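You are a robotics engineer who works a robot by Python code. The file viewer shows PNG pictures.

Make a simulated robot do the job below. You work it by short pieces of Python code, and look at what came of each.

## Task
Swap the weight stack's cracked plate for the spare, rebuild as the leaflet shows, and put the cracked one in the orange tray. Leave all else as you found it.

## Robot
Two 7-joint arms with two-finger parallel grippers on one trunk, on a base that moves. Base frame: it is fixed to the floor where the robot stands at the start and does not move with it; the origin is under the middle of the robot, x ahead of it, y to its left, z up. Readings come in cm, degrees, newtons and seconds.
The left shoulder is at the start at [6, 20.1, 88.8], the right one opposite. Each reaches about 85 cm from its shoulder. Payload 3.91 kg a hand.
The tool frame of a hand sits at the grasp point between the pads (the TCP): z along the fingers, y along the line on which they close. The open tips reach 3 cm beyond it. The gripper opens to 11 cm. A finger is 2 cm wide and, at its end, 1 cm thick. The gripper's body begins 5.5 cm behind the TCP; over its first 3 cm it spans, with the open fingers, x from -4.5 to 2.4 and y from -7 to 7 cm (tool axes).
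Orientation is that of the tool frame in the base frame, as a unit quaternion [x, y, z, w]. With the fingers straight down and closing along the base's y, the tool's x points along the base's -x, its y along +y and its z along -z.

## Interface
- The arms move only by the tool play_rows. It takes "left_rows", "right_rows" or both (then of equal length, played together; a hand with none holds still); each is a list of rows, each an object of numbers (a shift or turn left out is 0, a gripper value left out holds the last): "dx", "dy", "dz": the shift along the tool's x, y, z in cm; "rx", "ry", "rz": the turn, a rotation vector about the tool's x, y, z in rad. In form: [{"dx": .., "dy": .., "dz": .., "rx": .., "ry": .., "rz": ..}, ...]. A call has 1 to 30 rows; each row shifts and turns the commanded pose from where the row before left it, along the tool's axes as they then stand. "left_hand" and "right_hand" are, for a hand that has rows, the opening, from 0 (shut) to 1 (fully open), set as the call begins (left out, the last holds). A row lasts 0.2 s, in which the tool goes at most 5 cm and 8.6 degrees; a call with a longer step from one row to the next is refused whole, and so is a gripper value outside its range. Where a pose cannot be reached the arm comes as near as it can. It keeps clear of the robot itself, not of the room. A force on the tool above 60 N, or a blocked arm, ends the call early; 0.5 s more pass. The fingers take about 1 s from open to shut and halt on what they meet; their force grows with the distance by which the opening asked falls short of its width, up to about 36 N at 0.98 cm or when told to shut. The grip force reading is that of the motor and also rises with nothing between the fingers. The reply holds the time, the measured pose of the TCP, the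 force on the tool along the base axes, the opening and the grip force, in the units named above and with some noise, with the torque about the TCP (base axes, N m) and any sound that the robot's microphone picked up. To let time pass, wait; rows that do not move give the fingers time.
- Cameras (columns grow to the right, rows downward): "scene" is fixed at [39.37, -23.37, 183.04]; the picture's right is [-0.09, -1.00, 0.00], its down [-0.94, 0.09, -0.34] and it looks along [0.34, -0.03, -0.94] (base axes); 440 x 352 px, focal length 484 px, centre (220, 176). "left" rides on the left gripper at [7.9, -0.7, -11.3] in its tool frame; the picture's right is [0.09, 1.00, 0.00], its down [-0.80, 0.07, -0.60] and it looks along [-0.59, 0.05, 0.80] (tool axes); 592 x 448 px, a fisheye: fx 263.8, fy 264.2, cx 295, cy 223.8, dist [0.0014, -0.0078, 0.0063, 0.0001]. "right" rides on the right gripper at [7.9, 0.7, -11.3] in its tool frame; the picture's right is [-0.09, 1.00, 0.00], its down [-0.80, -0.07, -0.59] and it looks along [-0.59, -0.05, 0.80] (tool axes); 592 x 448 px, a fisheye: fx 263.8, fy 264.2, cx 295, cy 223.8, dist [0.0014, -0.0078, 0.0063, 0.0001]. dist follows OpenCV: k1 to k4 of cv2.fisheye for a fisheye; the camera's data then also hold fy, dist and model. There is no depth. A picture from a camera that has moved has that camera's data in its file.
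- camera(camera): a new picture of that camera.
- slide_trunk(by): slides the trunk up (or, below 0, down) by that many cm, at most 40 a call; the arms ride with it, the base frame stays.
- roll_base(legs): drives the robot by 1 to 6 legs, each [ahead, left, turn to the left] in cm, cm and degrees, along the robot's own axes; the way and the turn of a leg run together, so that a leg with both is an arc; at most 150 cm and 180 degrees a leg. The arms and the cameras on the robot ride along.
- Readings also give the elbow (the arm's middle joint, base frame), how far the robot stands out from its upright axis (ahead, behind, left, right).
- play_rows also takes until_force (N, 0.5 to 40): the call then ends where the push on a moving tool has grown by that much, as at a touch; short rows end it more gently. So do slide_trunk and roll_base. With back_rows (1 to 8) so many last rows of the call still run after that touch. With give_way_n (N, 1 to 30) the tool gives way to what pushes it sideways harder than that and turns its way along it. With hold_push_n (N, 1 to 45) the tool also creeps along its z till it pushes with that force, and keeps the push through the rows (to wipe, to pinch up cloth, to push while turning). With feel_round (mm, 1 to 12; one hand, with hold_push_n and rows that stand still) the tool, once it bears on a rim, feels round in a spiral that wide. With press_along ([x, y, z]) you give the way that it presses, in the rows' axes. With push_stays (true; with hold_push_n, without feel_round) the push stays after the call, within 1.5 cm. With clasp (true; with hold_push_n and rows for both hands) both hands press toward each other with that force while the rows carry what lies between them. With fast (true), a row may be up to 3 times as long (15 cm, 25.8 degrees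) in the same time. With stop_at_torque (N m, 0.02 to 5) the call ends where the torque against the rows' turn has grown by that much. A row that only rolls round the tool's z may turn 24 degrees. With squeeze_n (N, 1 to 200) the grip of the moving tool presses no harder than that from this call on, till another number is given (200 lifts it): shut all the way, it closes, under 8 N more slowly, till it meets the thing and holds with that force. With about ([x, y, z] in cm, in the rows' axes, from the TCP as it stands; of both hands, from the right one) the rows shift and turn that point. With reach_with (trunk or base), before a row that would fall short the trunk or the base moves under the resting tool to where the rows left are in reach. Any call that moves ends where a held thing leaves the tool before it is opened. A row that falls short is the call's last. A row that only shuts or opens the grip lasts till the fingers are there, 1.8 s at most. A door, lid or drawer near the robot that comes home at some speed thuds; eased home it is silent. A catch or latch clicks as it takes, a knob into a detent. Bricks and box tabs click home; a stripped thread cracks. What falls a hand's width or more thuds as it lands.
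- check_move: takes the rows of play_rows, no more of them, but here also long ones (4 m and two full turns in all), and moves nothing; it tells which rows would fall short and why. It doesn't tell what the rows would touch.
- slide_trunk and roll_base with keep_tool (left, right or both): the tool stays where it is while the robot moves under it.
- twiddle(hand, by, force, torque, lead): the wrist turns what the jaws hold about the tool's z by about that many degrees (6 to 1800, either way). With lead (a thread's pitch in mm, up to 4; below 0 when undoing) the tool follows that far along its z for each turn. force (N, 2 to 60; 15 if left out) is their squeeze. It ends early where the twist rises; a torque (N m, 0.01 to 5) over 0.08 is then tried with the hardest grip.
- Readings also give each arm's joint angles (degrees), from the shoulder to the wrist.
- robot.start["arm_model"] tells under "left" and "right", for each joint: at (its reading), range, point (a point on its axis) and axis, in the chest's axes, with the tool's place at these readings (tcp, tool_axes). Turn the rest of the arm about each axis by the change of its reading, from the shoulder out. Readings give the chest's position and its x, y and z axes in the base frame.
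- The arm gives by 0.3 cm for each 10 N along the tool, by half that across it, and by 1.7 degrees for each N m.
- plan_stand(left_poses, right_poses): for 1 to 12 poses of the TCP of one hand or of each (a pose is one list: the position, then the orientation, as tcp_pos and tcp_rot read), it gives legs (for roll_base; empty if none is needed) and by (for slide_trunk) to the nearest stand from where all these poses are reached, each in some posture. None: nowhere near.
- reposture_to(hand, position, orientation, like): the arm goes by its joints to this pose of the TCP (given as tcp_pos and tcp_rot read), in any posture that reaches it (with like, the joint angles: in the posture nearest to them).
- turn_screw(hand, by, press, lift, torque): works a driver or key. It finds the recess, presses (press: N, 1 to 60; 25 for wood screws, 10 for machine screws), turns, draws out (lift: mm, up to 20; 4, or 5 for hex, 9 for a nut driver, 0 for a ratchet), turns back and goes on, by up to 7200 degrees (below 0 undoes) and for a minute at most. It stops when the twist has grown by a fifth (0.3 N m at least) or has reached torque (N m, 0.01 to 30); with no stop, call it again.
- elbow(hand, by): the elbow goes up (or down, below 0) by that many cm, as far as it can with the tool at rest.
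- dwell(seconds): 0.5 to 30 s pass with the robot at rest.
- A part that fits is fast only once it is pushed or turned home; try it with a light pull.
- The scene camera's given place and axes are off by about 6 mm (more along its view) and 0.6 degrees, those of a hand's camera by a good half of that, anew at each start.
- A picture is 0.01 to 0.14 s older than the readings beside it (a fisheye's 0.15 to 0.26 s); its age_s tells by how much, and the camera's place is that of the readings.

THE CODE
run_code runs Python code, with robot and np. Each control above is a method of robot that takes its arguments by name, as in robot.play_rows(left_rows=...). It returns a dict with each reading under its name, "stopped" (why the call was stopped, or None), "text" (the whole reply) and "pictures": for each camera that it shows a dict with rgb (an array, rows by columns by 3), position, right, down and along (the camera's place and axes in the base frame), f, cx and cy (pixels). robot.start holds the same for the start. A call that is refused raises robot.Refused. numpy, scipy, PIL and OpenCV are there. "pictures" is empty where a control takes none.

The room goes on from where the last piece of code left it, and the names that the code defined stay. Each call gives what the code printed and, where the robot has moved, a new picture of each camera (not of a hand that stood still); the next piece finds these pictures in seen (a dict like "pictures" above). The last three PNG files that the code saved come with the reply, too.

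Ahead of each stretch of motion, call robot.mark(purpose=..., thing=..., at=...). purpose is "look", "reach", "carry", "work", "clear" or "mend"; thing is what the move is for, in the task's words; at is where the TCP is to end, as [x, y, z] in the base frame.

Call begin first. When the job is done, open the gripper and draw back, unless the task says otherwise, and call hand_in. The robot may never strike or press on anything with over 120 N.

Request:
begin()

```text
The code runs in /workdir/runs/start0.
time: 0.0
left_tcp_pos: [43.76, 7.81, 109.57]
left_tcp_rot: [0.0, 1.0, 0.0, -0.001]
left_contact_force: [-0.6, -0.7, -0.4]
left_wrist_torque: [-0.01, 0.0, 0.04]
left_width: 11.0
left_gripper_force: 0.2
left_joint angles: [-33.2, 25.8, 1.9, 56.4, -18.2, 108.7, 30.8]
left_elbow: [18.42, 23.25, 119.99]
right_tcp_pos: [37.19, -24.59, 112.4]
right_tcp_rot: [0.001, 1.0, 0.001, 0.001]
right_contact_force: [0.0, 0.3, -0.6]
right_wrist_torque: [-0.02, -0.02, 0.01]
right_width: 11.0
right_gripper_force: 0.1
right_joint angles: [-4.0, 5.6, 18.0, 67.2, -22.3, 113.6, 14.2]
right_elbow: [9.57, -31.43, 120.18]
trunk travel left (down, up): [-33.2, 25.8]
robot x, y, heading: [0.12, 0.27, -0.0]
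stands out: [49.0, 28.7, 30.8, 38.7]
chest position: [0.05, -0.1, 88.86]
chest axes: [[1.0, 0.0, -0.0015], [0.0, 1.0, 0.0004], [0.0015, -0.0004, 1.0]]
at 0 s; pictures: scene, right, left
```

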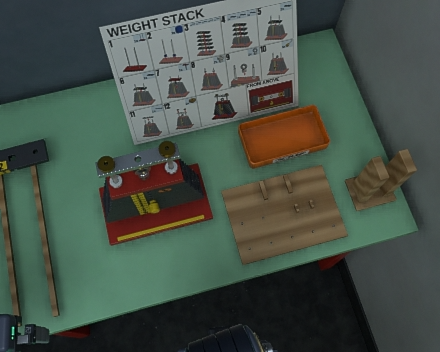

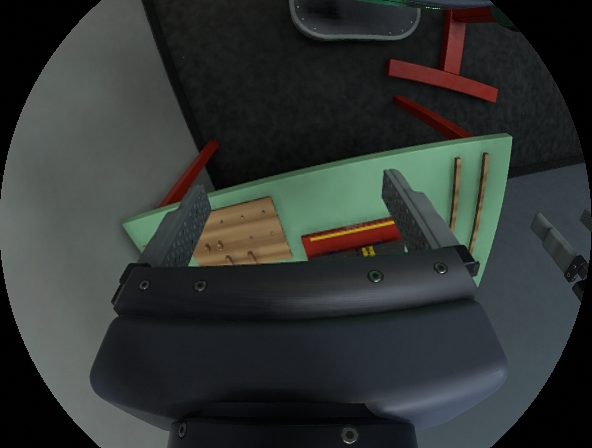

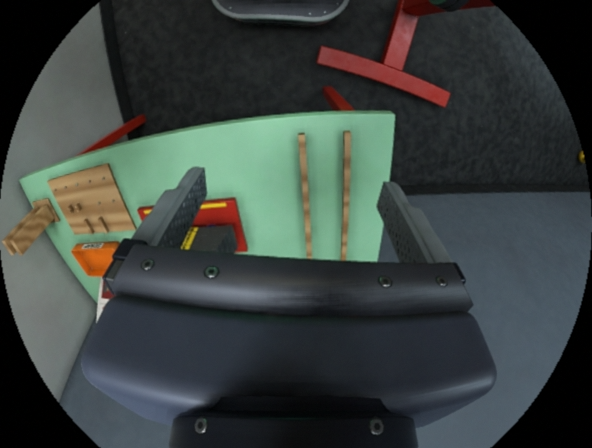

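```python
from PIL import Image
import cv2, json
print(robot.start.keys())
p=robot.start['pictures']
for k in p:
    print(k,{a:(b if a!='rgb' else b.shape) for a,b in p[k].items()})
print(robot.start['arm_model'])
def crop(pic,x0,y0,x1,y1,s,name):
    im=Image.fromarray(pic['rgb'] if isinstance(pic,dict) else pic).crop((x0,y0,x1,y1))
    im=im.resize((int((x1-x0)*s),int((y1-y0)*s)),Image.BICUBIC); im.save(name)
crop(p['scene'],90,0,310,150,6,'a.png')
crop(p['scene'],85,130,225,250,8,'b.png')
crop(p['scene'],210,95,430,270,5,'c.png')
```

```text
dict_keys(['stopped', 'text', 'time', 'left_tcp_pos', 'left_tcp_rot', 'left_contact_force', 'left_wrist_torque', 'left_width', 'left_gripper_force', 'left_joint angles', 'left_elbow', 'right_tcp_pos', 'right_tcp_rot', 'right_contact_force', 'right_wrist_torque', 'right_width', 'right_gripper_force', 'right_joint angles', 'right_elbow', 'trunk travel left (down, up)', 'robot x, y, heading', 'stands out', 'chest position', 'chest axes', 'pictures', 'arm_model'])
scene {'position': array([ 39.37, -23.37, 183.04]), 'right': array([-0.0949, -0.9955,  0.    ]), 'down': array([-0.936 ,  0.0892, -0.3404]), 'along': array([ 0.3388, -0.0323, -0.9403]), 'f': 483.6, 'cx': 220.0, 'cy': 176.0, 'age_s': 0.016, 'rgb': (352, 440, 3)}
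right {'position': array([ 29.42, -23.67, 123.85]), 'right': array([0.0906, 0.9959, 0.    ]), 'down': array([ 0.8008, -0.0729,  0.5946]), 'along': array([ 0.5921, -0.0539, -0.8041]), 'f': 263.8, 'cx': 295.0, 'cy': 223.8, 'fy': 264.2, 'dist': array([ 0.0014, -0.0078,  0.0063,  0.0001]), 'model': 'fisheye', 'age_s': 0.169, 'rgb': (448, 592, 3)}
left {'position': array([ 36.1 ,   7.17, 120.91]), 'right': array([-8.92e-02,  9.96e-01, -5.00e-04]), 'down': array([0.8006, 0.072 , 0.5948]), 'along': array([ 0.5925,  0.0527, -0.8039]), 'f': 263.8, 'cx': 295.0, 'cy': 223.8, 'fy': 264.2, 'dist': array([ 0.0014, -0.0078,  0.0063,  0.0001]), 'model': 'fisheye', 'age_s': 0.197, 'rgb': (448, 592, 3)}
{'left': {'at': [-33.21, 25.81, 1.91, 56.38, -18.15, 108.74, 30.79], 'range': [[-129.0, 129.0], [-84.0, 118.0], [-147.0, 147.0], [2.0, 152.0], [-164.0, 164.0], [-115.0, 115.0], [-172.0, 172.0]], 'point': [[5.89, 14.65, -15.09], [5.87, 20.18, 0.02], [9.55, 21.04, 9.43], [18.14, 23.06, 31.39], [26.25, 18.22, 34.61], [43.5, 7.94, 41.47], [43.51, 7.93, 34.47]], 'axis': [[-0.0014, 0.3433, 0.9392], [0.5481, 0.7859, -0.2864], [-0.3629, -0.0851, -0.9279], [0.5729, 0.765, -0.2942], [-0.8129, 0.4845, -0.3231], [0.5118, 0.8591, 0.0006], [-0.002, 0.0004, 1.0]], 'slides': [False, False, False, False, False, False, False], 'tcp': [43.54, 7.93, 20.97], 'tool_axes': [[-1.0, 0.0, -0.002], [0.0, 1.0, -0.0004], [0.002, -0.0004, -1.0]]}, 'right': {'at': [-3.98, 5.6, 17.98, 67.17, -22.26, 113.57, 14.17], 'range': [[-129.0, 129.0], [-84.0, 118.0], [-147.0, 147.0], [2.0, 152.0], [-164.0, 164.0], [-115.0, 115.0], [-172.0, 172.0]], 'point': [[5.89, -14.59, -15.08], [5.87, -20.1, 0.04], [6.84, -23.49, 9.55], [9.11, -31.41, 31.73], [17.97, -29.18, 35.75], [36.81, -24.45, 44.29], [36.83, -24.45, 37.29]], 'axis': [[0.0014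, 0.3425, -0.9395], [-0.07, 0.9372, 0.3416], [0.096, -0.3345, 0.9375], [-0.3731, 0.8611, 0.3454], [0.8878, 0.2232, 0.4026], [-0.2432, 0.97, -0.0014], [0.0033, -0.0006, -1.0]], 'slides': [False, False, False, False, False, False, False], 'tcp': [36.88, -24.46, 23.79], 'tool_axes': [[-1.0, 0.0016, -0.0033], [0.0016, 1.0, -0.0006], [0.0033, -0.0006, -1.0]]}}
at 0 s; pictures: a.png, b.png, c.png
```

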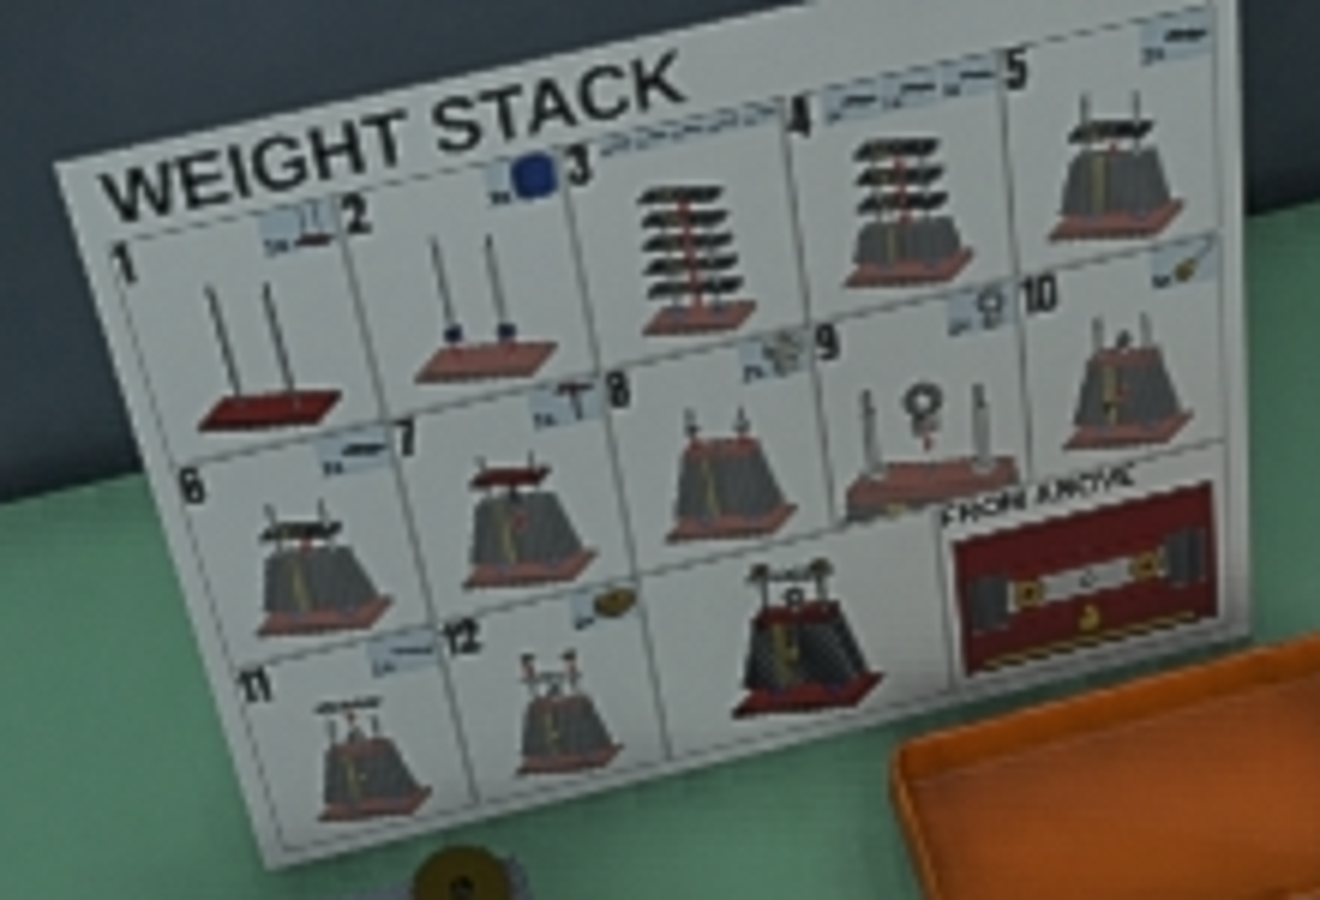

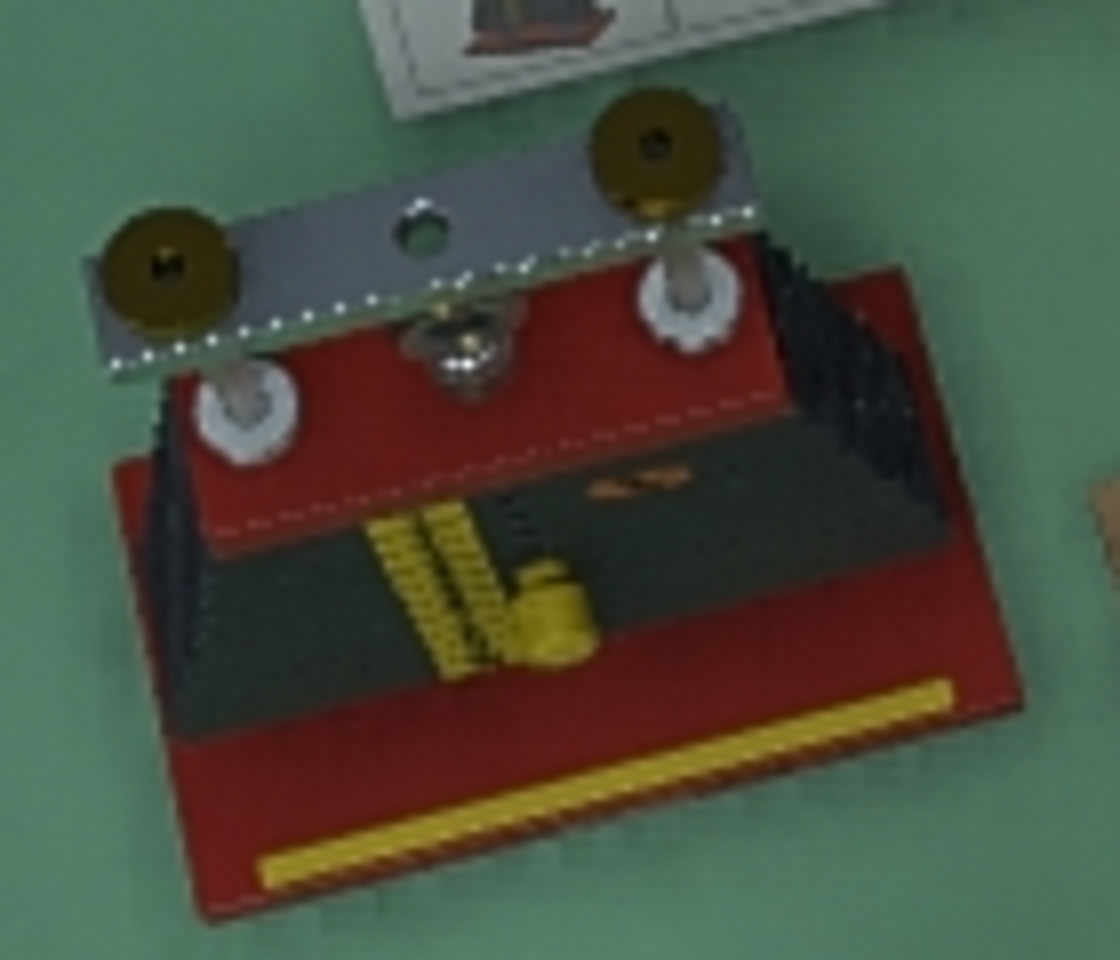

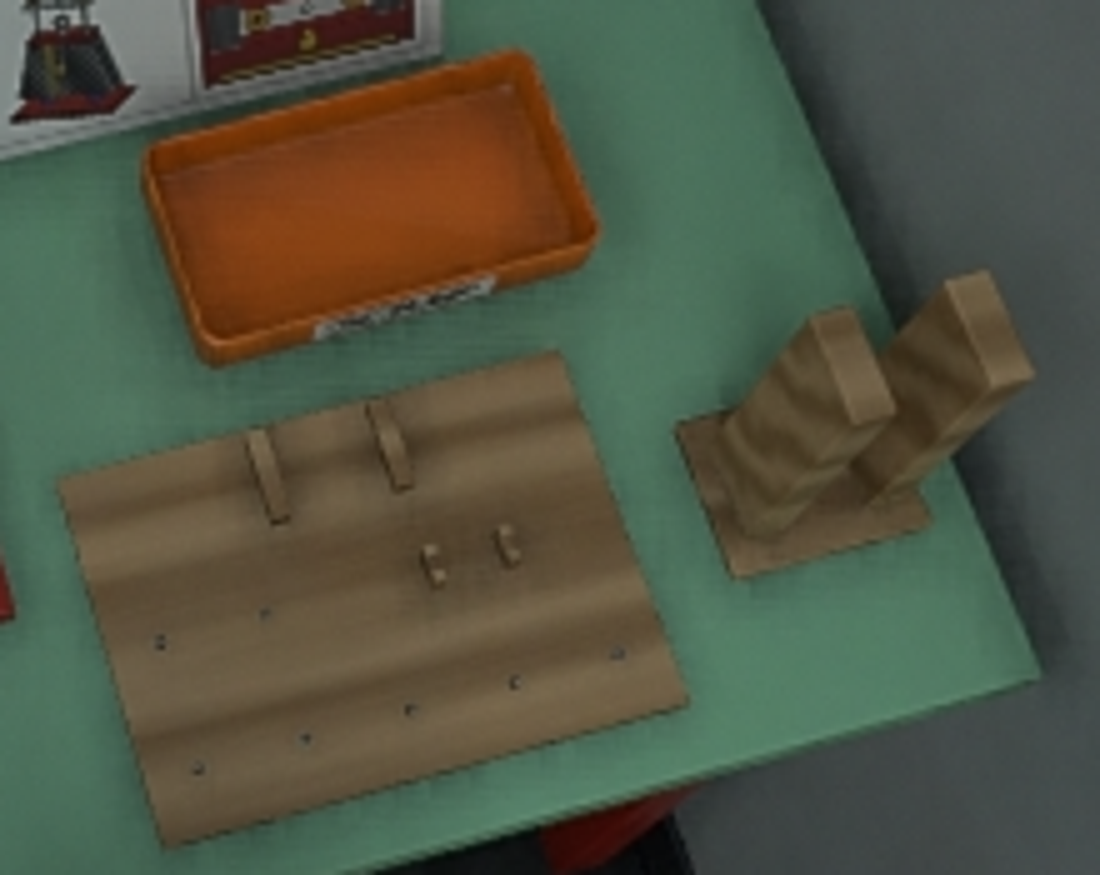

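```python
def avg(cam,n=8):
    ps=[robot.camera(camera=cam)['pictures'][cam] for i in range(n)]
    q=dict(ps[-1]); q['rgb']=np.clip(np.mean([x['rgb'].astype(float) for x in ps],0),0,255).astype(np.uint8)
    return q
S0=avg('scene',12); L0=avg('left',4); R0=avg('right',4)
def crop(pic,x0,y0,x1,y1,s,name,g=1.0):
    a=pic['rgb'] if isinstance(pic,dict) else pic
    if g!=1: a=(255*(a/255.)**g).astype(np.uint8)
    im=Image.fromarray(a).crop((x0,y0,x1,y1))
    im=im.resize((int((x1-x0)*s),int((y1-y0)*s)),Image.LANCZOS); im.save(name)
crop(S0,0,0,440,352,3,'a.png',0.8)
crop(S0,85,130,225,250,8,'b.png',0.6)
crop(L0,0,100,420,340,3,'c.png',0.8)
```

```text
at 0 s; pictures: a.png, b.png, c.png
```

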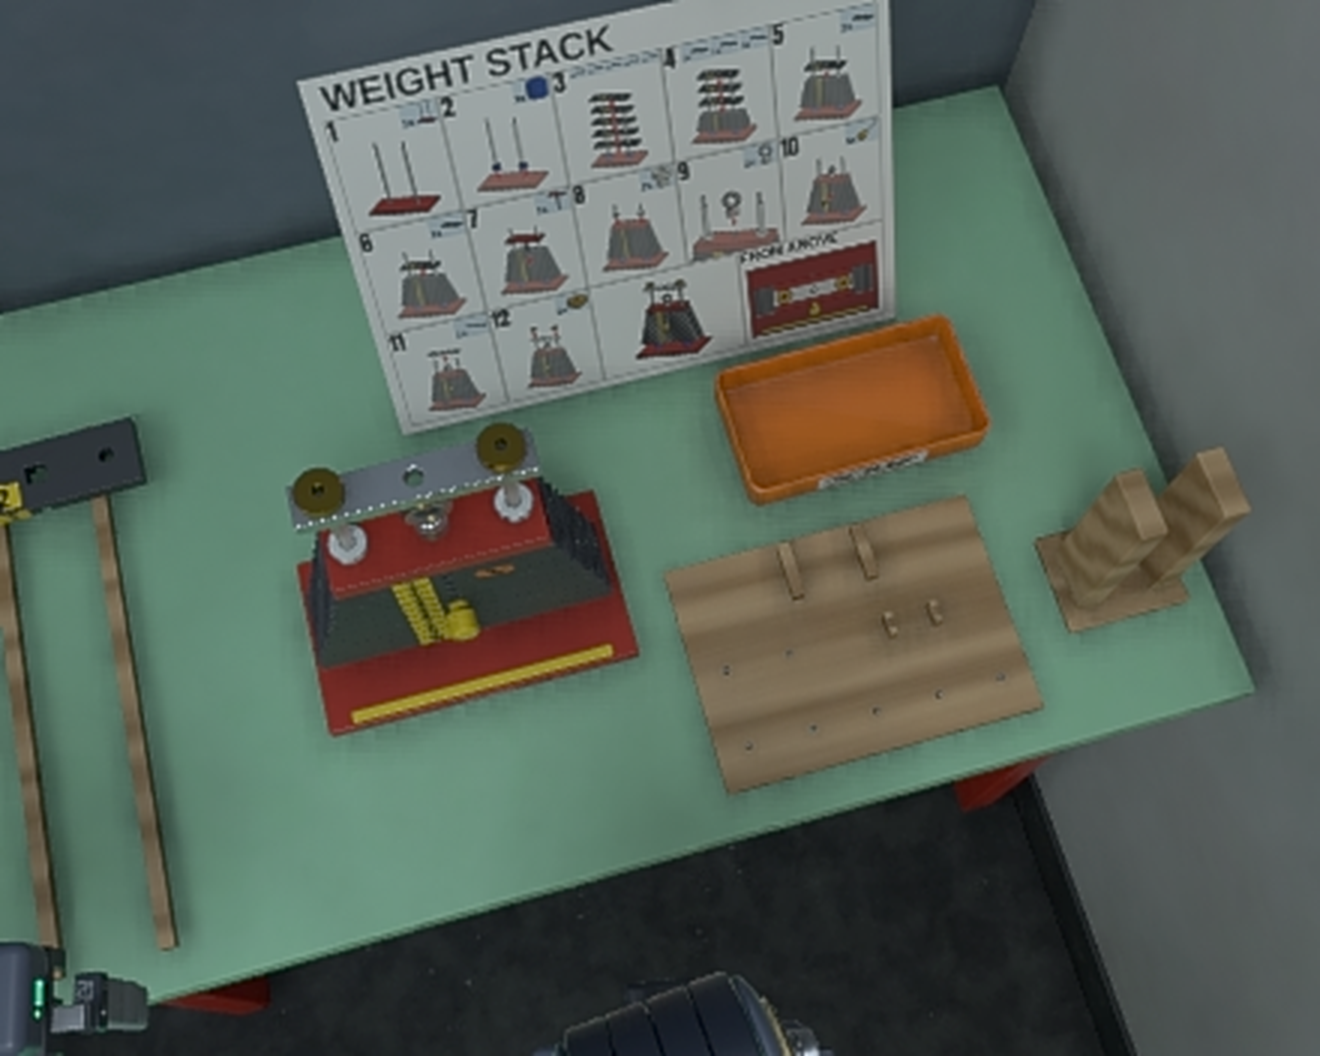

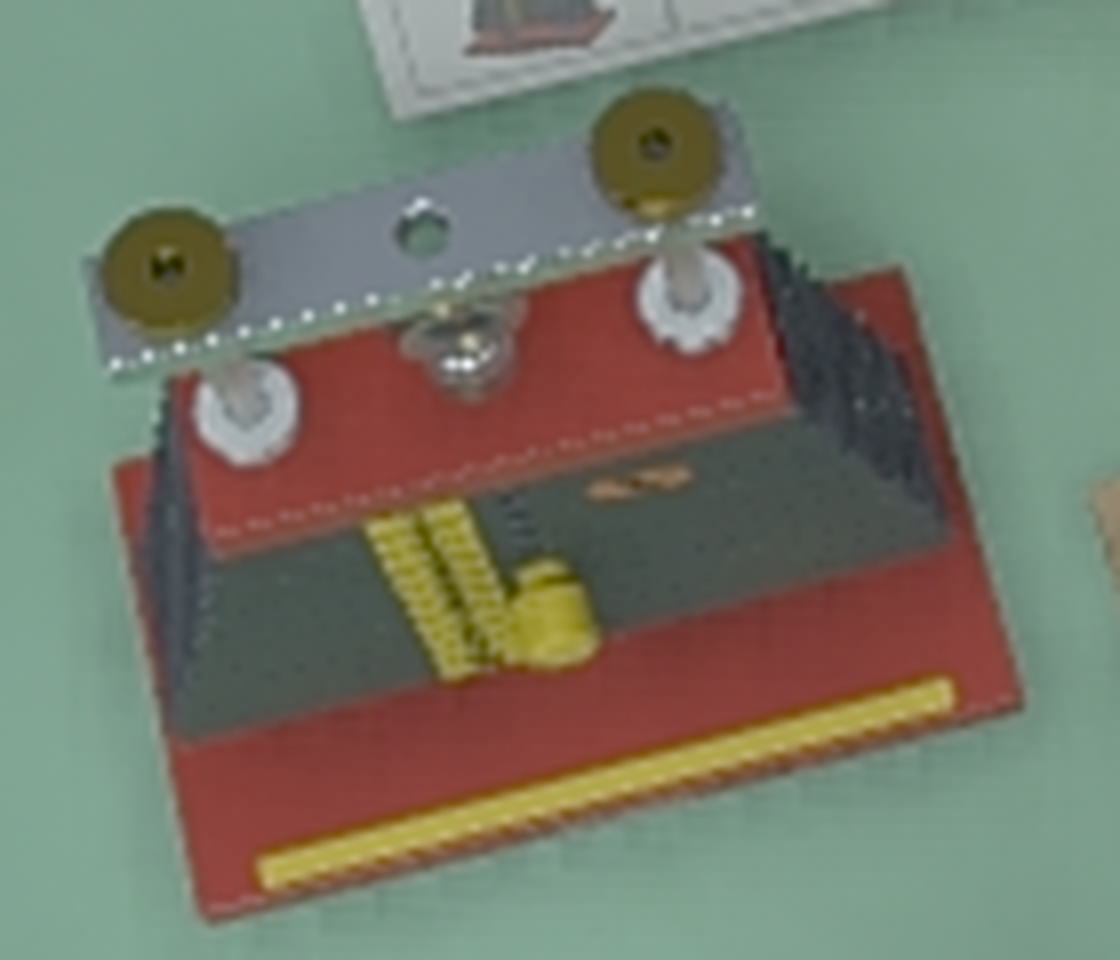

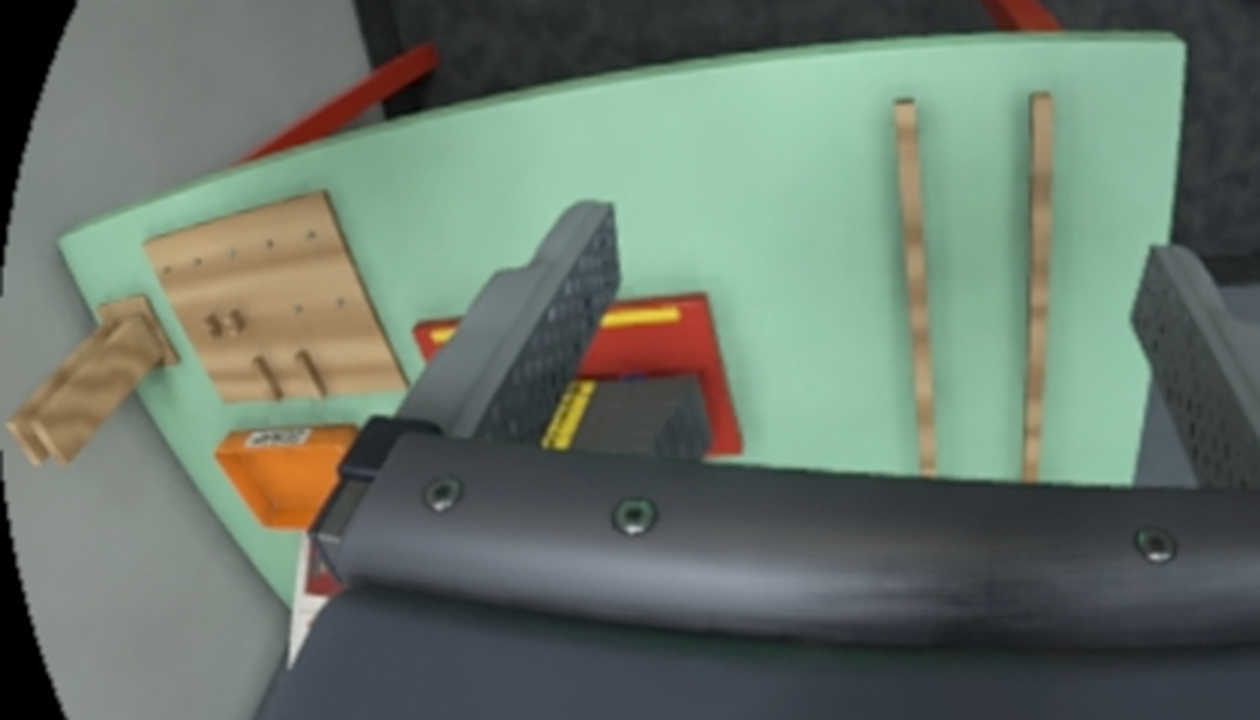

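```python
from scipy.spatial.transform import Rotation as Rot, Slerp
np.set_printoptions(precision=2,suppress=True,linewidth=160)
def ray(p,u,v):
    if p.get('model')=='fisheye':
        x=(u-p['cx'])/p['f']; y=(v-p['cy'])/p['fy']; td=np.hypot(x,y); k=p['dist']; t=td
        for i in range(20):
            t=t-(t*(1+k[0]*t**2+k[1]*t**4+k[2]*t**6+k[3]*t**8)-td)/(1+3*k[0]*t**2+5*k[1]*t**4+7*k[2]*t**6+9*k[3]*t**8)
        s=np.sin(t)/max(td,1e-9); d=np.array([x*s,y*s,np.cos(t)])
    else:
        d=np.array([(u-p['cx'])/p['f'],(v-p['cy'])/p['f'],1.])
    d=d[0]*np.array(p['right'])+d[1]*np.array(p['down'])+d[2]*np.array(p['along'])
    return np.array(p['position'],float),d/np.linalg.norm(d)
def proj(p,X):
    X=np.atleast_2d(np.array(X,float))-p['position']
    x=X@p['right'];y=X@p['down'];z=X@p['along']
    if p.get('model')=='fisheye':
        r=np.hypot(x,y);t=np.arctan2(r,z);k=p['dist']
        td=t*(1+k[0]*t**2+k[1]*t**4+k[2]*t**6+k[3]*t**8); s=td/np.maximum(r,1e-9)
        o=np.c_[p['cx']+p['f']*x*s,p['cy']+p['fy']*y*s]
    else: o=np.c_[p['cx']+p['f']*x/z,p['cy']+p['f']*y/z]
    return o[0] if len(o)==1 else o
def onz(p,u,v,z):
    o,d=ray(p,u,v); return o+d*(z-o[2])/d[2]
def tri(*obs):
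    A=np.zeros((3,3));b=np.zeros(3);rs=[ray(*o) for o in obs]
    for o,d in rs:
        M=np.eye(3)-np.outer(d,d);A+=M;b+=M@o
    X=np.linalg.solve(A,b)
    return X,np.array([np.linalg.norm(np.cross(X-o,d)) for o,d in rs])
print('table FR',tri((S0,417.3,230),(L0,20,180),(R0,122,222)))
print('table FL',tri((L0,395,114),(R0,512,137)))
print('board FL',tri((S0,243,263.7),(L0,108.5,163.5),(R0,272,197)))
print('board FR',tri((S0,347.5,235.5),(L0,48,180.5)))
print('base FL',tri((S0,110.8,244.5),(L0,235.5,198)))
print('base FR',tri((S0,212.5,218.5),(L0,138.5,208.5),(R0,302,236)))
print('rail R',tri((S0,56,315),(L0,301.3,133.5),(R0,458,158)))
for n,(u,v) in dict(tFR=(417.3,230),tBR=(333,29),tF2=(60,333),tB2=(0,104)).items(): print(n,onz(S0,u,v,72))
crop(R0,100,120,520,280,3,'a.png',0.8)
```

```text
table FR (array([ 60.01, -70.52,  76.82]), array([0.85, 0.13, 0.97]))
table FL (array([43.75, 25.24, 76.65]), array([0.22, 0.22]))
board FL (array([ 56.42, -30.5 ,  77.29]), array([0.53, 0.34, 0.37]))
board FR (array([ 60.31, -53.91,  77.69]), array([0.37, 0.37]))
base FL (array([63.32, -1.8 , 77.52]), array([0.46, 0.46]))
base FR (array([ 67.24, -24.99,  77.41]), array([0.67, 0.19, 0.53]))
rail R (array([49.59,  9.79, 77.03]), array([0.63, 0.47, 0.24]))
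tFR [ 61.57 -72.    72.  ]
tBR [119.14 -62.12  72.  ]
tF2 [46.38 11.08 72.  ]
tB2 [104.44  27.47  72.  ]
at 0 s; pictures: a.png
```

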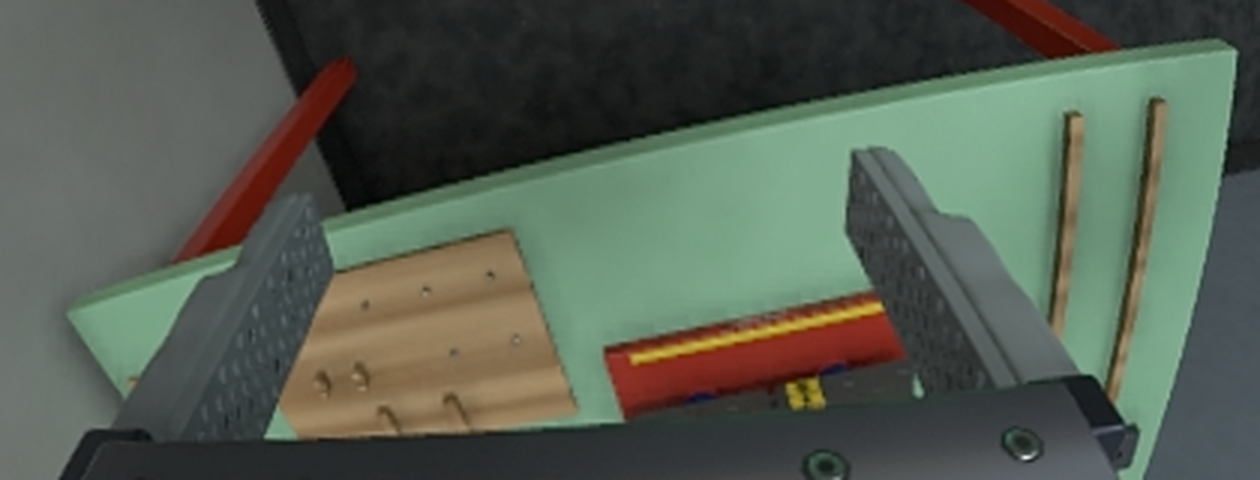

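```python
def P(n,u,v,z): 
    X=onz(S0,u,v,z); print(n,X); return X
for n,(u,v,z) in dict(bFL=(110.8,244.5,77.5),bFR=(212.5,218.5,77.5),bBL=(99.3,188,77.5),bBR=(197.7,163.5,77.5),
  brdFL=(243,263.7,77.3),brdFR=(347.5,235.5,77.3),brdBL=(222,191.5,77.3),brdBR=(321.5,165.5,77.3),
  trayFL=(251,167,80),trayFR=(329.5,143,80),trayBR=(315,105,80),trayBL=(238.5,125,80),
  stBL=(345.5,180,77.3),stFL=(357,210,77.3),stFR=(396,199,77.3),
  leafL=(134,144.5,76.5),leafR=(298,106,76.5),
  spBR=(44.5,139.5,78.5),spFR=(48.5,159,78.5),spH=(35.3,151.7,78.5),spC=(12,158,78.5),
  rail1=(56,315,77.3),rail1b=(33,166,77.3),rail2=(17,315,77.3),rail2b=(1,175,77.3),
  tFR=(417.3,230,76.5),tBR=(333,29,76.5),tF2=(60,333,76.5),tB2=(0,104,76.5)).items(): P(n,u,v,z)
for z in (90,95,100,105):
    print(z,onz(S0,85+170/8,130+268/8,z),onz(S0,85+655/8,130+147/8,z))
for z in (86,90,95):
    print(z,onz(S0,85+247/8,130+408/8,z),onz(S0,85+688/8,130+295/8,z))
```

```text
bFL [63.68 -1.47 77.5 ]
bFR [ 67.44 -24.35  77.5 ]
bBL [77.11  0.92 77.5 ]
bBR [ 80.99 -22.09  77.5 ]
brdFL [ 56.73 -30.07  77.3 ]
brdFR [ 60.75 -53.92  77.3 ]
brdBL [ 73.65 -27.1   77.3 ]
brdBR [ 77.82 -50.93  77.3 ]
trayFL [ 78.   -34.16  80.  ]
trayFR [ 82.2  -53.01  80.  ]
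trayBR [ 92.33 -51.26  80.  ]
trayBL [ 88.8  -32.46  80.  ]
stBL [ 73.73 -55.87  77.3 ]
stFL [ 66.36 -57.15  77.3 ]
stFR [ 68.08 -66.52  77.3 ]
leafL [87.72 -7.25 76.5 ]
leafR [ 94.25 -47.97  76.5 ]
spBR [90.11 13.46 78.5 ]
spFR [85.02 12.4  78.5 ]
spH [87.16 15.52 78.5 ]
spC [86.08 20.87 78.5 ]
rail1 [49.75 10.34 77.3 ]
rail1b [84.11 16.38 77.3 ]
rail2 [50.53 18.51 77.3 ]
rail2b [82.55 23.71 77.3 ]
tFR [ 60.67 -70.03  76.5 ]
tBR [115.9  -60.55  76.5 ]
tF2 [46.09  9.68 76.5 ]
tB2 [101.8   25.41  76.5 ]
90 [77.86 -3.44 90.  ] [ 80.06 -16.1   90.  ]
95 [75.79 -4.51 95.  ] [ 77.87 -16.49  95.  ]
100 [ 73.72  -5.58 100.  ] [ 75.68 -16.88 100.  ]
105 [ 71.65  -6.65 105.  ] [ 73.5  -17.27 105.  ]
86 [75.31 -4.56 86.  ] [ 77.41 -16.42  86.  ]
90 [73.83 -5.33 90.  ] [ 75.84 -16.71  90.  ]
95 [71.98 -6.3  95.  ] [ 73.88 -17.06  95.  ]
at 0 s; pictures: none, as the robot has not moved
```

```python
crop(L0,60,0,592,200,2.4,'a.png',0.6)
crop(R0,130,0,592,220,2.6,'b.png',0.6)
TH=np.radians(9.6); EU=np.array([np.cos(TH),np.sin(TH),0]); EV=np.array([-np.sin(TH),np.cos(TH),0]); EZ=np.array([0,0,1.])
O=np.array([72.3,-11.75,0])
def W(u,v,z): return O+u*EU+v*EV+z*EZ
def T(X): X=np.array(X)-O; return np.stack([X@EU,X@EV,X@EZ],-1)
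print('legR foot',T(onz(R0,215,143,0)),'legL foot',T(onz(R0,397,99,0)),T(onz(L0,328,89,0)),T(onz(L0,143,120,0)))
print('wall',T(onz(R0,165,50,0)),T(onz(R0,215,185,0)),T(onz(S0,345,270,0)),T(onz(S0,372,345,0)))
for z in (0,10,20,30):print(z,onz(L0,280,22,z),onz(R0,355,40,z),onz(L0,222,13,z),onz(R0,303,35,z),onz(L0,340,13,z),onz(R0,412,33,z))
print('red thing',T(onz(L0,318,55,2)),T(onz(L0,448,100,2)),T(onz(R0,388,67,2)),T(onz(R0,497,97,2)))
print('robot',T([0,0,0]))
```

```text
legR foot [-14.67 -53.95   0.  ] legL foot [-14.9   38.06   0.  ] [-16.34  38.07   0.  ] [-14.66 -54.23   0.  ]
wall [-68.75 -60.96   0.  ] [  7.72 -63.47   0.  ] [-18.93 -58.8    0.  ] [-46.54 -58.95   0.  ]
0 [21.18 -0.53  0.  ] [23.1   3.38  0.  ] [ 17.   -25.79   0.  ] [ 20.03 -19.34   0.  ] [13.97 24.11  0.  ] [17.93 30.91  0.  ]
10 [22.41  0.1  10.  ] [23.61  1.2  10.  ] [ 18.58 -23.07  10.  ] [ 20.79 -19.69  10.  ] [15.8  22.71 10.  ] [18.86 26.5  10.  ]
20 [23.64  0.74 20.  ] [24.12 -0.99 20.  ] [ 20.16 -20.34  20.  ] [ 21.55 -20.04  20.  ] [17.63 21.31 20.  ] [19.79 22.09 20.  ]
30 [24.88  1.38 30.  ] [24.63 -3.17 30.  ] [ 21.74 -17.62  30.  ] [ 22.31 -20.39  30.  ] [19.46 19.91 30.  ] [20.71 17.69 30.  ]
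red thing [-32.2   34.34   2.  ] [-13.54  97.73   2.  ] [-31.32  35.34   2.  ] [-11.41  99.32   2.  ]
robot [-69.33  23.64   0.  ]
at 0 s; pictures: a.png, b.png
```

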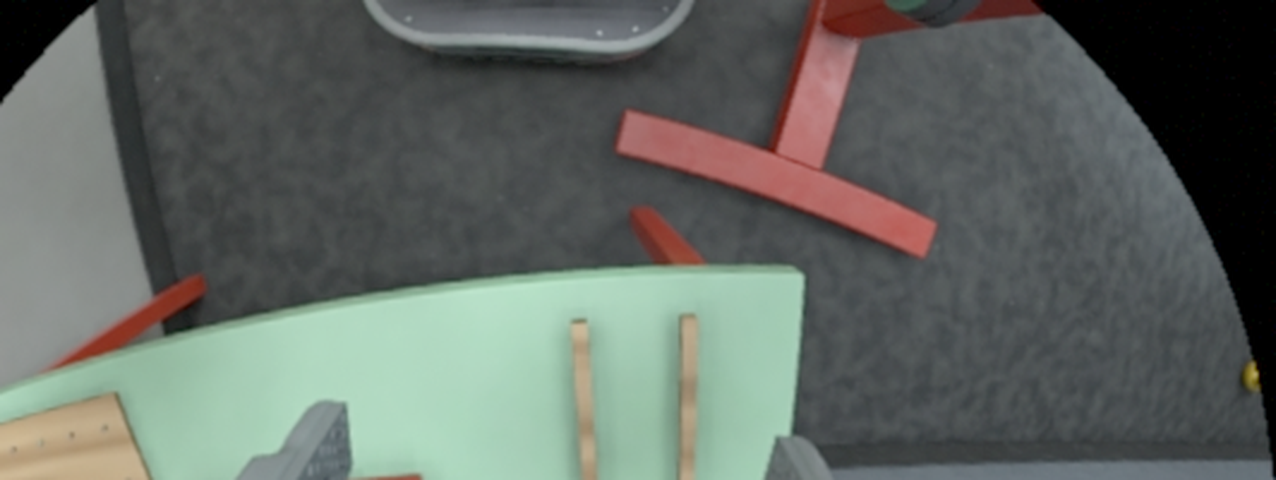

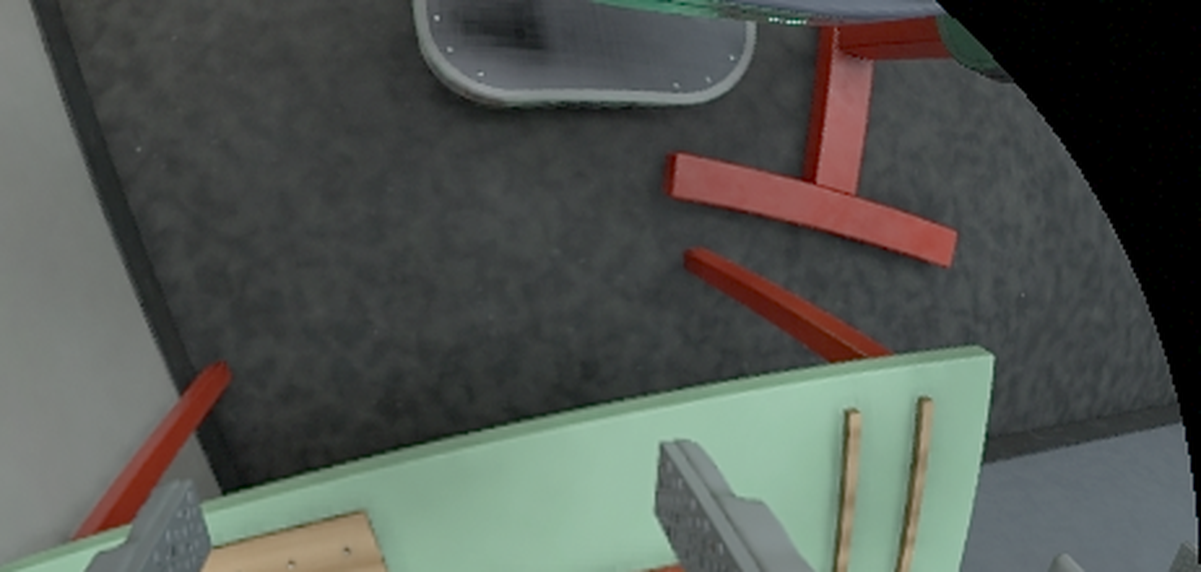

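```python
from scipy.optimize import least_squares
AM=robot.start['arm_model']
def fk(h,q):
    m=AM[h]; R=np.eye(3); t=np.zeros(3); pts=[]
    for i in range(7):
        p=np.array(m['point'][i]); a=np.array(m['axis'][i]); a=a/np.linalg.norm(a)
        pts.append(R@p+t)
        Ri=Rot.from_rotvec(a*np.radians(q[i]-m['at'][i])).as_matrix()
        t=R@(p-Ri@p)+t; R=R@Ri
    return R@np.array(m['tcp'])+t, R@np.array(m['tool_axes']).T, np.array(pts)
def ik(h,pos,Rm,q0=None):
    m=AM[h]; rg=np.array(m['range']); q0=np.array(m['at'] if q0 is None else q0,float)
    def f(q):
        p,R,_=fk(h,q); return np.r_[p-pos,20*Rot.from_matrix(R@Rm.T).as_rotvec(),0.003*(q-q0)]
    r=least_squares(f,np.clip(q0,rg[:,0]+3,rg[:,1]-3),bounds=(rg[:,0]+2,rg[:,1]-2))
    return r.x,np.linalg.norm(r.fun[:6])
RD=np.array([[-1,0,0],[0,1,0],[0,0,-1.]])
def RT(yaw=0,tilt=0,roll=0):
    # table frame: fingers down, rolled about own axis, tilted forward, yawed about z
    return Rot.from_euler('z',yaw,degrees=True).as_matrix()@Rot.from_euler('y',-tilt,degrees=True).as_matrix()@Rot.from_euler('z',roll,degrees=True).as_matrix()@RD
RTB=Rot.from_euler('z',TH).as_matrix()
tests=[('left','spare+',(19,30,81),RT(90)),('left','spare-',(19,30,81),RT(-90)),('left','stack+',(2,0,105),RT(90)),('left','stack-',(2,0,105),RT(-90)),('left','rail-',(0,30,81),RT(-90)),
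('right','head+',(2,0,118),RT(90)),('right','head-',(2,0,118),RT(-90)),('right','stand+',(-10,-48,108),RT(90)),('right','stand0',(-10,-48,108),RT(0)),('right','tray',(8,-33,81),RT(90)),('right','pin',(-5,0,86),RT(0,40)),('right','nutL',(2,6,102),RT(0)),('right','peg',(-16,-19,81),RT(0)),('right','cradle-',(-9,-31,81),RT(-90,35)),('right','cradle+',(-9,-31,81),RT(90,35))]
for st in [(-43,-4,104),(-43,-4,112)]:
    print(st)
    for h,n,p,R in tests:
        q,e=ik(h,np.array(p,float)-st,R); print('  ',h,n,round(e,2),q.round(0),'elbow',(fk(h,q)[2][3]+st).round(0))
for px in [(318.5,62),(321,47),(445,107),(450,94)]: print(onz(L0,*px,3))
for px in [(387,75),(390,60)]: print(onz(R0,*px,3))
```

```text
(-43, -4, 104)
   left spare+ 0.0 [  6.  63. -18.  54.  -4.  59.  78.] elbow [ -7.  25. 117.]
   left spare- 0.0 [ 20.  62.  14.  54. -36.  64. -87.] elbow [ -9.  31. 115.]
   left stack+ 0.0 [-44.  32. -20.  86.  -8.  72. 119.] elbow [-24.  14. 135.]
   left stack- 0.0 [-16.  32.  20.  86. -28.  77. -46.] elbow [-20.  21. 133.]
   left rail- 0.01 [ 31.  38.  14. 105. -46.  40. -74.] elbow [-19.  36. 125.]
   right head+ 0.0 [-26.  41.  33.  56. -33. 104. -39.] elbow [-17. -24. 131.]
   right head- 0.0 [-40.  39.   2.  56. -16.  99. 131.] elbow [-21. -20. 134.]
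   right stand+ 0.01 [  19.   -1.   -8.   96.  -18.   76. -114.] elbow [-38. -36. 136.]
   right stand0 0.0 [ 20.  -1.  -7.  96. -18.  76. -24.] elbow [-38. -36. 136.]
   right tray 0.0 [ 29.  50.  26.  90. -52.  53. -66.] elbow [-15. -43. 120.]
   right pin 0.01 [ -13.   64.   41.  124. -114.   77.  131.] elbow [ -7. -23. 120.]
   right nutL 0.0 [-33.  49.  16.  72. -27.  77.  55.] elbow [-16. -19. 130.]
   right peg 0.01 [  9.  39.  21. 141. -82.  33.  90.] elbow [-16. -36. 128.]
   right cradle- 0.01 [-55.  74. -61. 127.  16.  18.  90.] elbow [-19.  -2. 122.]
   right cradle+ 0.01 [ 78.  51.  56. 116. -40.  46. -89.] elbow [-32. -56. 115.]
(-43, -4, 112)
   left spare+ 0.0 [ 10.  72. -17.  51.  -4.  53.  78.] elbow [ -5.  25. 120.]
   left spare- 0.0 [ 22.  71.  14.  51. -39.  58. -87.] elbow [ -7.  31. 118.]
   left stack+ 0.0 [-44.  39. -25.  94.  -3.  58. 115.] elbow [-22.  11. 142.]
   left stack- 0.0 [-12.  38.  21.  94. -33.  65. -42.] elbow [-17.  21. 139.]
   left rail- 0.01 [ 33.  50.  12. 102. -57.  33. -66.] elbow [-16.  37. 128.]
   right head+ 0.0 [-20.  42.  34.  71. -35.  90. -35.] elbow [-16. -26. 138.]
   right head- 0.0 [-39.  38.   0.  71. -16.  84. 132.] elbow [-21. -21. 142.]
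   right stand+ 0.01 [  30.    4.   -2.  105.  -19.   62. -114.] elbow [-35. -37. 143.]
   right stand0 0.0 [ 26.   4.  -6. 105. -19.  62. -24.] elbow [-35. -37. 143.]
   right tray 0.0 [ 29.  60.  22.  87. -59.  46. -62.] elbow [-12. -43. 123.]
   right pin 0.01 [-82.  80. -37. 120.  31. -15.  35.] elbow [-32.   5. 129.]
   right nutL 0.0 [-31.  54.  14.  78. -29.  65.  56.] elbow [-14. -18. 136.]
   right peg 0.01 [-27.  60. -23. 137.  -3. -10.  17.] elbow [-11. -17. 132.]
   right cradle- 0.01 [-48.  86. -52. 121.  29.  10.  86.] elbow [-15.  -1. 123.]
   right cradle+ 0.01 [ 74.  62.  47. 112. -49.  40. -90.] elbow [-29. -57. 117.]
[37.92 17.2   3.  ]
[31.1  17.52  3.  ]
[46.49 81.01  3.  ]
[39.35 82.03  3.  ]
[39.3  17.03  3.  ]
[32.09 18.53  3.  ]
at 0 s; pictures: none, as the robot has not moved
```

```python
def brief(r):
    print('t',r['time'],'stopped',r['stopped'])
    for h in ('left','right'):
        if h+'_tcp_pos' in r:
            R=RTB.T@Rot.from_quat(r[h+'_tcp_rot']).as_matrix()
            print(' ',h,'T',T(r[h+'_tcp_pos']),'F',np.array(r[h+'_contact_force'])@RTB,'M',np.array(r[h+'_wrist_torque'])@RTB,'w',r[h+'_width'],'g',r[h+'_gripper_force'],'q',np.round(r[h+'_joint angles']),'el',T(r[h+'_elbow']).round(0))
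robot.mark(purpose='reach',thing='weight stack',at=[69,-7.5,128.5])
r=robot.slide_trunk(by=19); print(r['text'])
r=robot.roll_base(legs=[[5,-15,0],[21.7,-9.25,9.6]]); print(r['text']); brief(r)
```

```text
time: 2.9
left_tcp_pos: [43.93, 7.84, 128.63]
left_tcp_rot: [0.0, 1.0, 0.0, -0.001]
left_contact_force: [0.2, 0.6, -0.7]
left_wrist_torque: [-0.01, -0.02, 0.0]
left_width: 11.0
left_gripper_force: 0.0
left_joint angles: [-33.2, 25.8, 2.0, 56.4, -18.2, 108.8, 30.9]
left_elbow: [18.49, 22.96, 139.19]
right_tcp_pos: [37.37, -24.52, 131.33]
right_tcp_rot: [0.001, 1.0, 0.001, 0.001]
right_contact_force: [-0.1, 0.0, 0.3]
right_wrist_torque: [0.0, -0.02, -0.01]
right_width: 11.0
right_gripper_force: 0.1
right_joint angles: [-4.5, 5.6, 17.4, 67.2, -22.1, 113.6, 14.1]
right_elbow: [9.2, -31.31, 139.34]
trunk travel left (down, up): [-52.2, 6.8]
robot x, y, heading: [0.12, 0.27, -0.0]
stands out: [49.0, 28.7, 30.8, 38.7]
chest position: [0.17, 0.06, 107.8]
chest axes: [[1.0, 0.0, -0.0015], [0.0, 1.0, 0.0004], [0.0015, -0.0004, 1.0]]
time: 6.0
left_tcp_pos: [68.97, -7.2, 128.64]
left_tcp_rot: [-0.083, 0.997, 0.001, -0.002]
left_contact_force: [0.8, 0.8, -0.1]
left_wrist_torque: [-0.02, 0.0, 0.02]
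left_width: 11.0
left_gripper_force: 0.2
left_joint angles: [-33.1, 25.9, 2.0, 56.3, -18.2, 108.8, 30.8]
left_elbow: [41.17, 3.76, 138.93]
right_tcp_pos: [67.79, -40.33, 131.34]
right_tcp_rot: [-0.083, 0.997, 0.001, -0.001]
right_contact_force: [0.1, -0.2, 0.5]
right_wrist_torque: [0.01, 0.0, 0.0]
right_width: 11.0
right_gripper_force: 0.1
right_joint angles: [-4.4, 5.6, 17.4, 67.2, -22.2, 113.5, 14.1]
right_elbow: [41.23, -51.69, 139.6]
trunk travel left (down, up): [-52.2, 6.8]
robot x, y, heading: [27.17, -22.0, 9.6]
stands out: [49.1, 28.7, 30.8, 38.7]
chest position: [27.17, -22.26, 107.88]
chest axes: [[0.9859, 0.1674, -0.002], [-0.1674, 0.9859, 0.0005], [0.002, -0.0002, 1.0]]
t 6.0 stopped None
  left T [ -2.52   5.04 128.64] F [ 0.92  0.66 -0.1 ] M [-0.02  0.    0.02] w 11.0 g 0.2 q [-33.  26.   2.  56. -18. 109.  31.] el [-28.  20. 139.]
  right T [ -9.21 -27.43 131.34] F [ 0.07 -0.21  0.5 ] M [ 0.01 -0.    0.  ] w 11.0 g 0.1 q [ -4.   6.  17.  67. -22. 114.  14.] el [-37. -34. 140.]
at 6 s; pictures: scene, right, left
```

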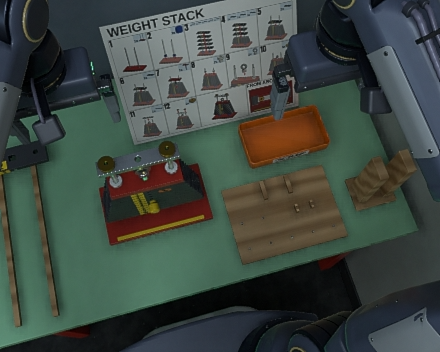

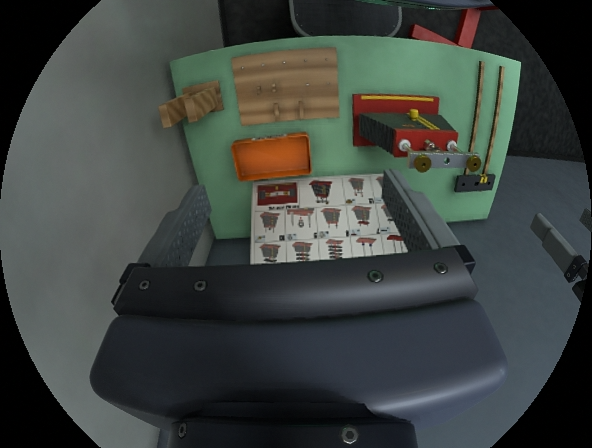

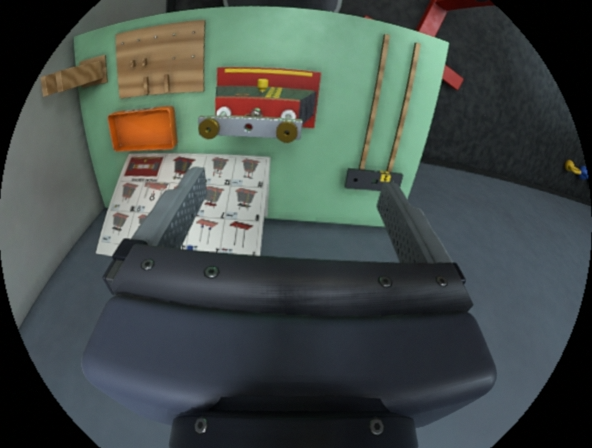

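```python
L1=avg('left',6); R1=avg('right',6); S1=avg('scene',6)
from PIL import ImageDraw
def zoom(pic,x0,y0,x1,y1,s,name,g=0.8,marks=None,step=10):
    a=pic['rgb']; a=(255*(a/255.)**g).astype(np.uint8)
    M=np.array([[s,0,-x0*s],[0,s,-y0*s]],float)
    im=Image.fromarray(cv2.warpAffine(a,M,(int((x1-x0)*s),int((y1-y0)*s)),flags=cv2.INTER_LANCZOS4))
    d=ImageDraw.Draw(im)
    for x in range((x0//step+1)*step,x1,step): d.line([((x-x0)*s,0),((x-x0)*s,8)],fill='cyan'); d.text(((x-x0)*s+2,8),str(x),fill='cyan')
    for y in range((y0//step+1)*step,y1,step): d.line([(0,(y-y0)*s),(8,(y-y0)*s)],fill='cyan'); d.text((10,(y-y0)*s-5),str(y),fill='cyan')
    if marks is not None:
        for m in np.atleast_2d(marks):
            x,y=(m[0]-x0)*s,(m[1]-y0)*s; d.ellipse([x-1.5,y-1.5,x+1.5,y+1.5],fill='magenta')
    if name: im.save(name)
    return im
zoom(L1,190,55,330,155,9,'a.png'); zoom(R1,345,85,500,200,8,'b.png'); zoom(R1,150,35,350,190,6,'c.png')
```

```text
at 6 s; pictures: a.png, b.png, c.png
```

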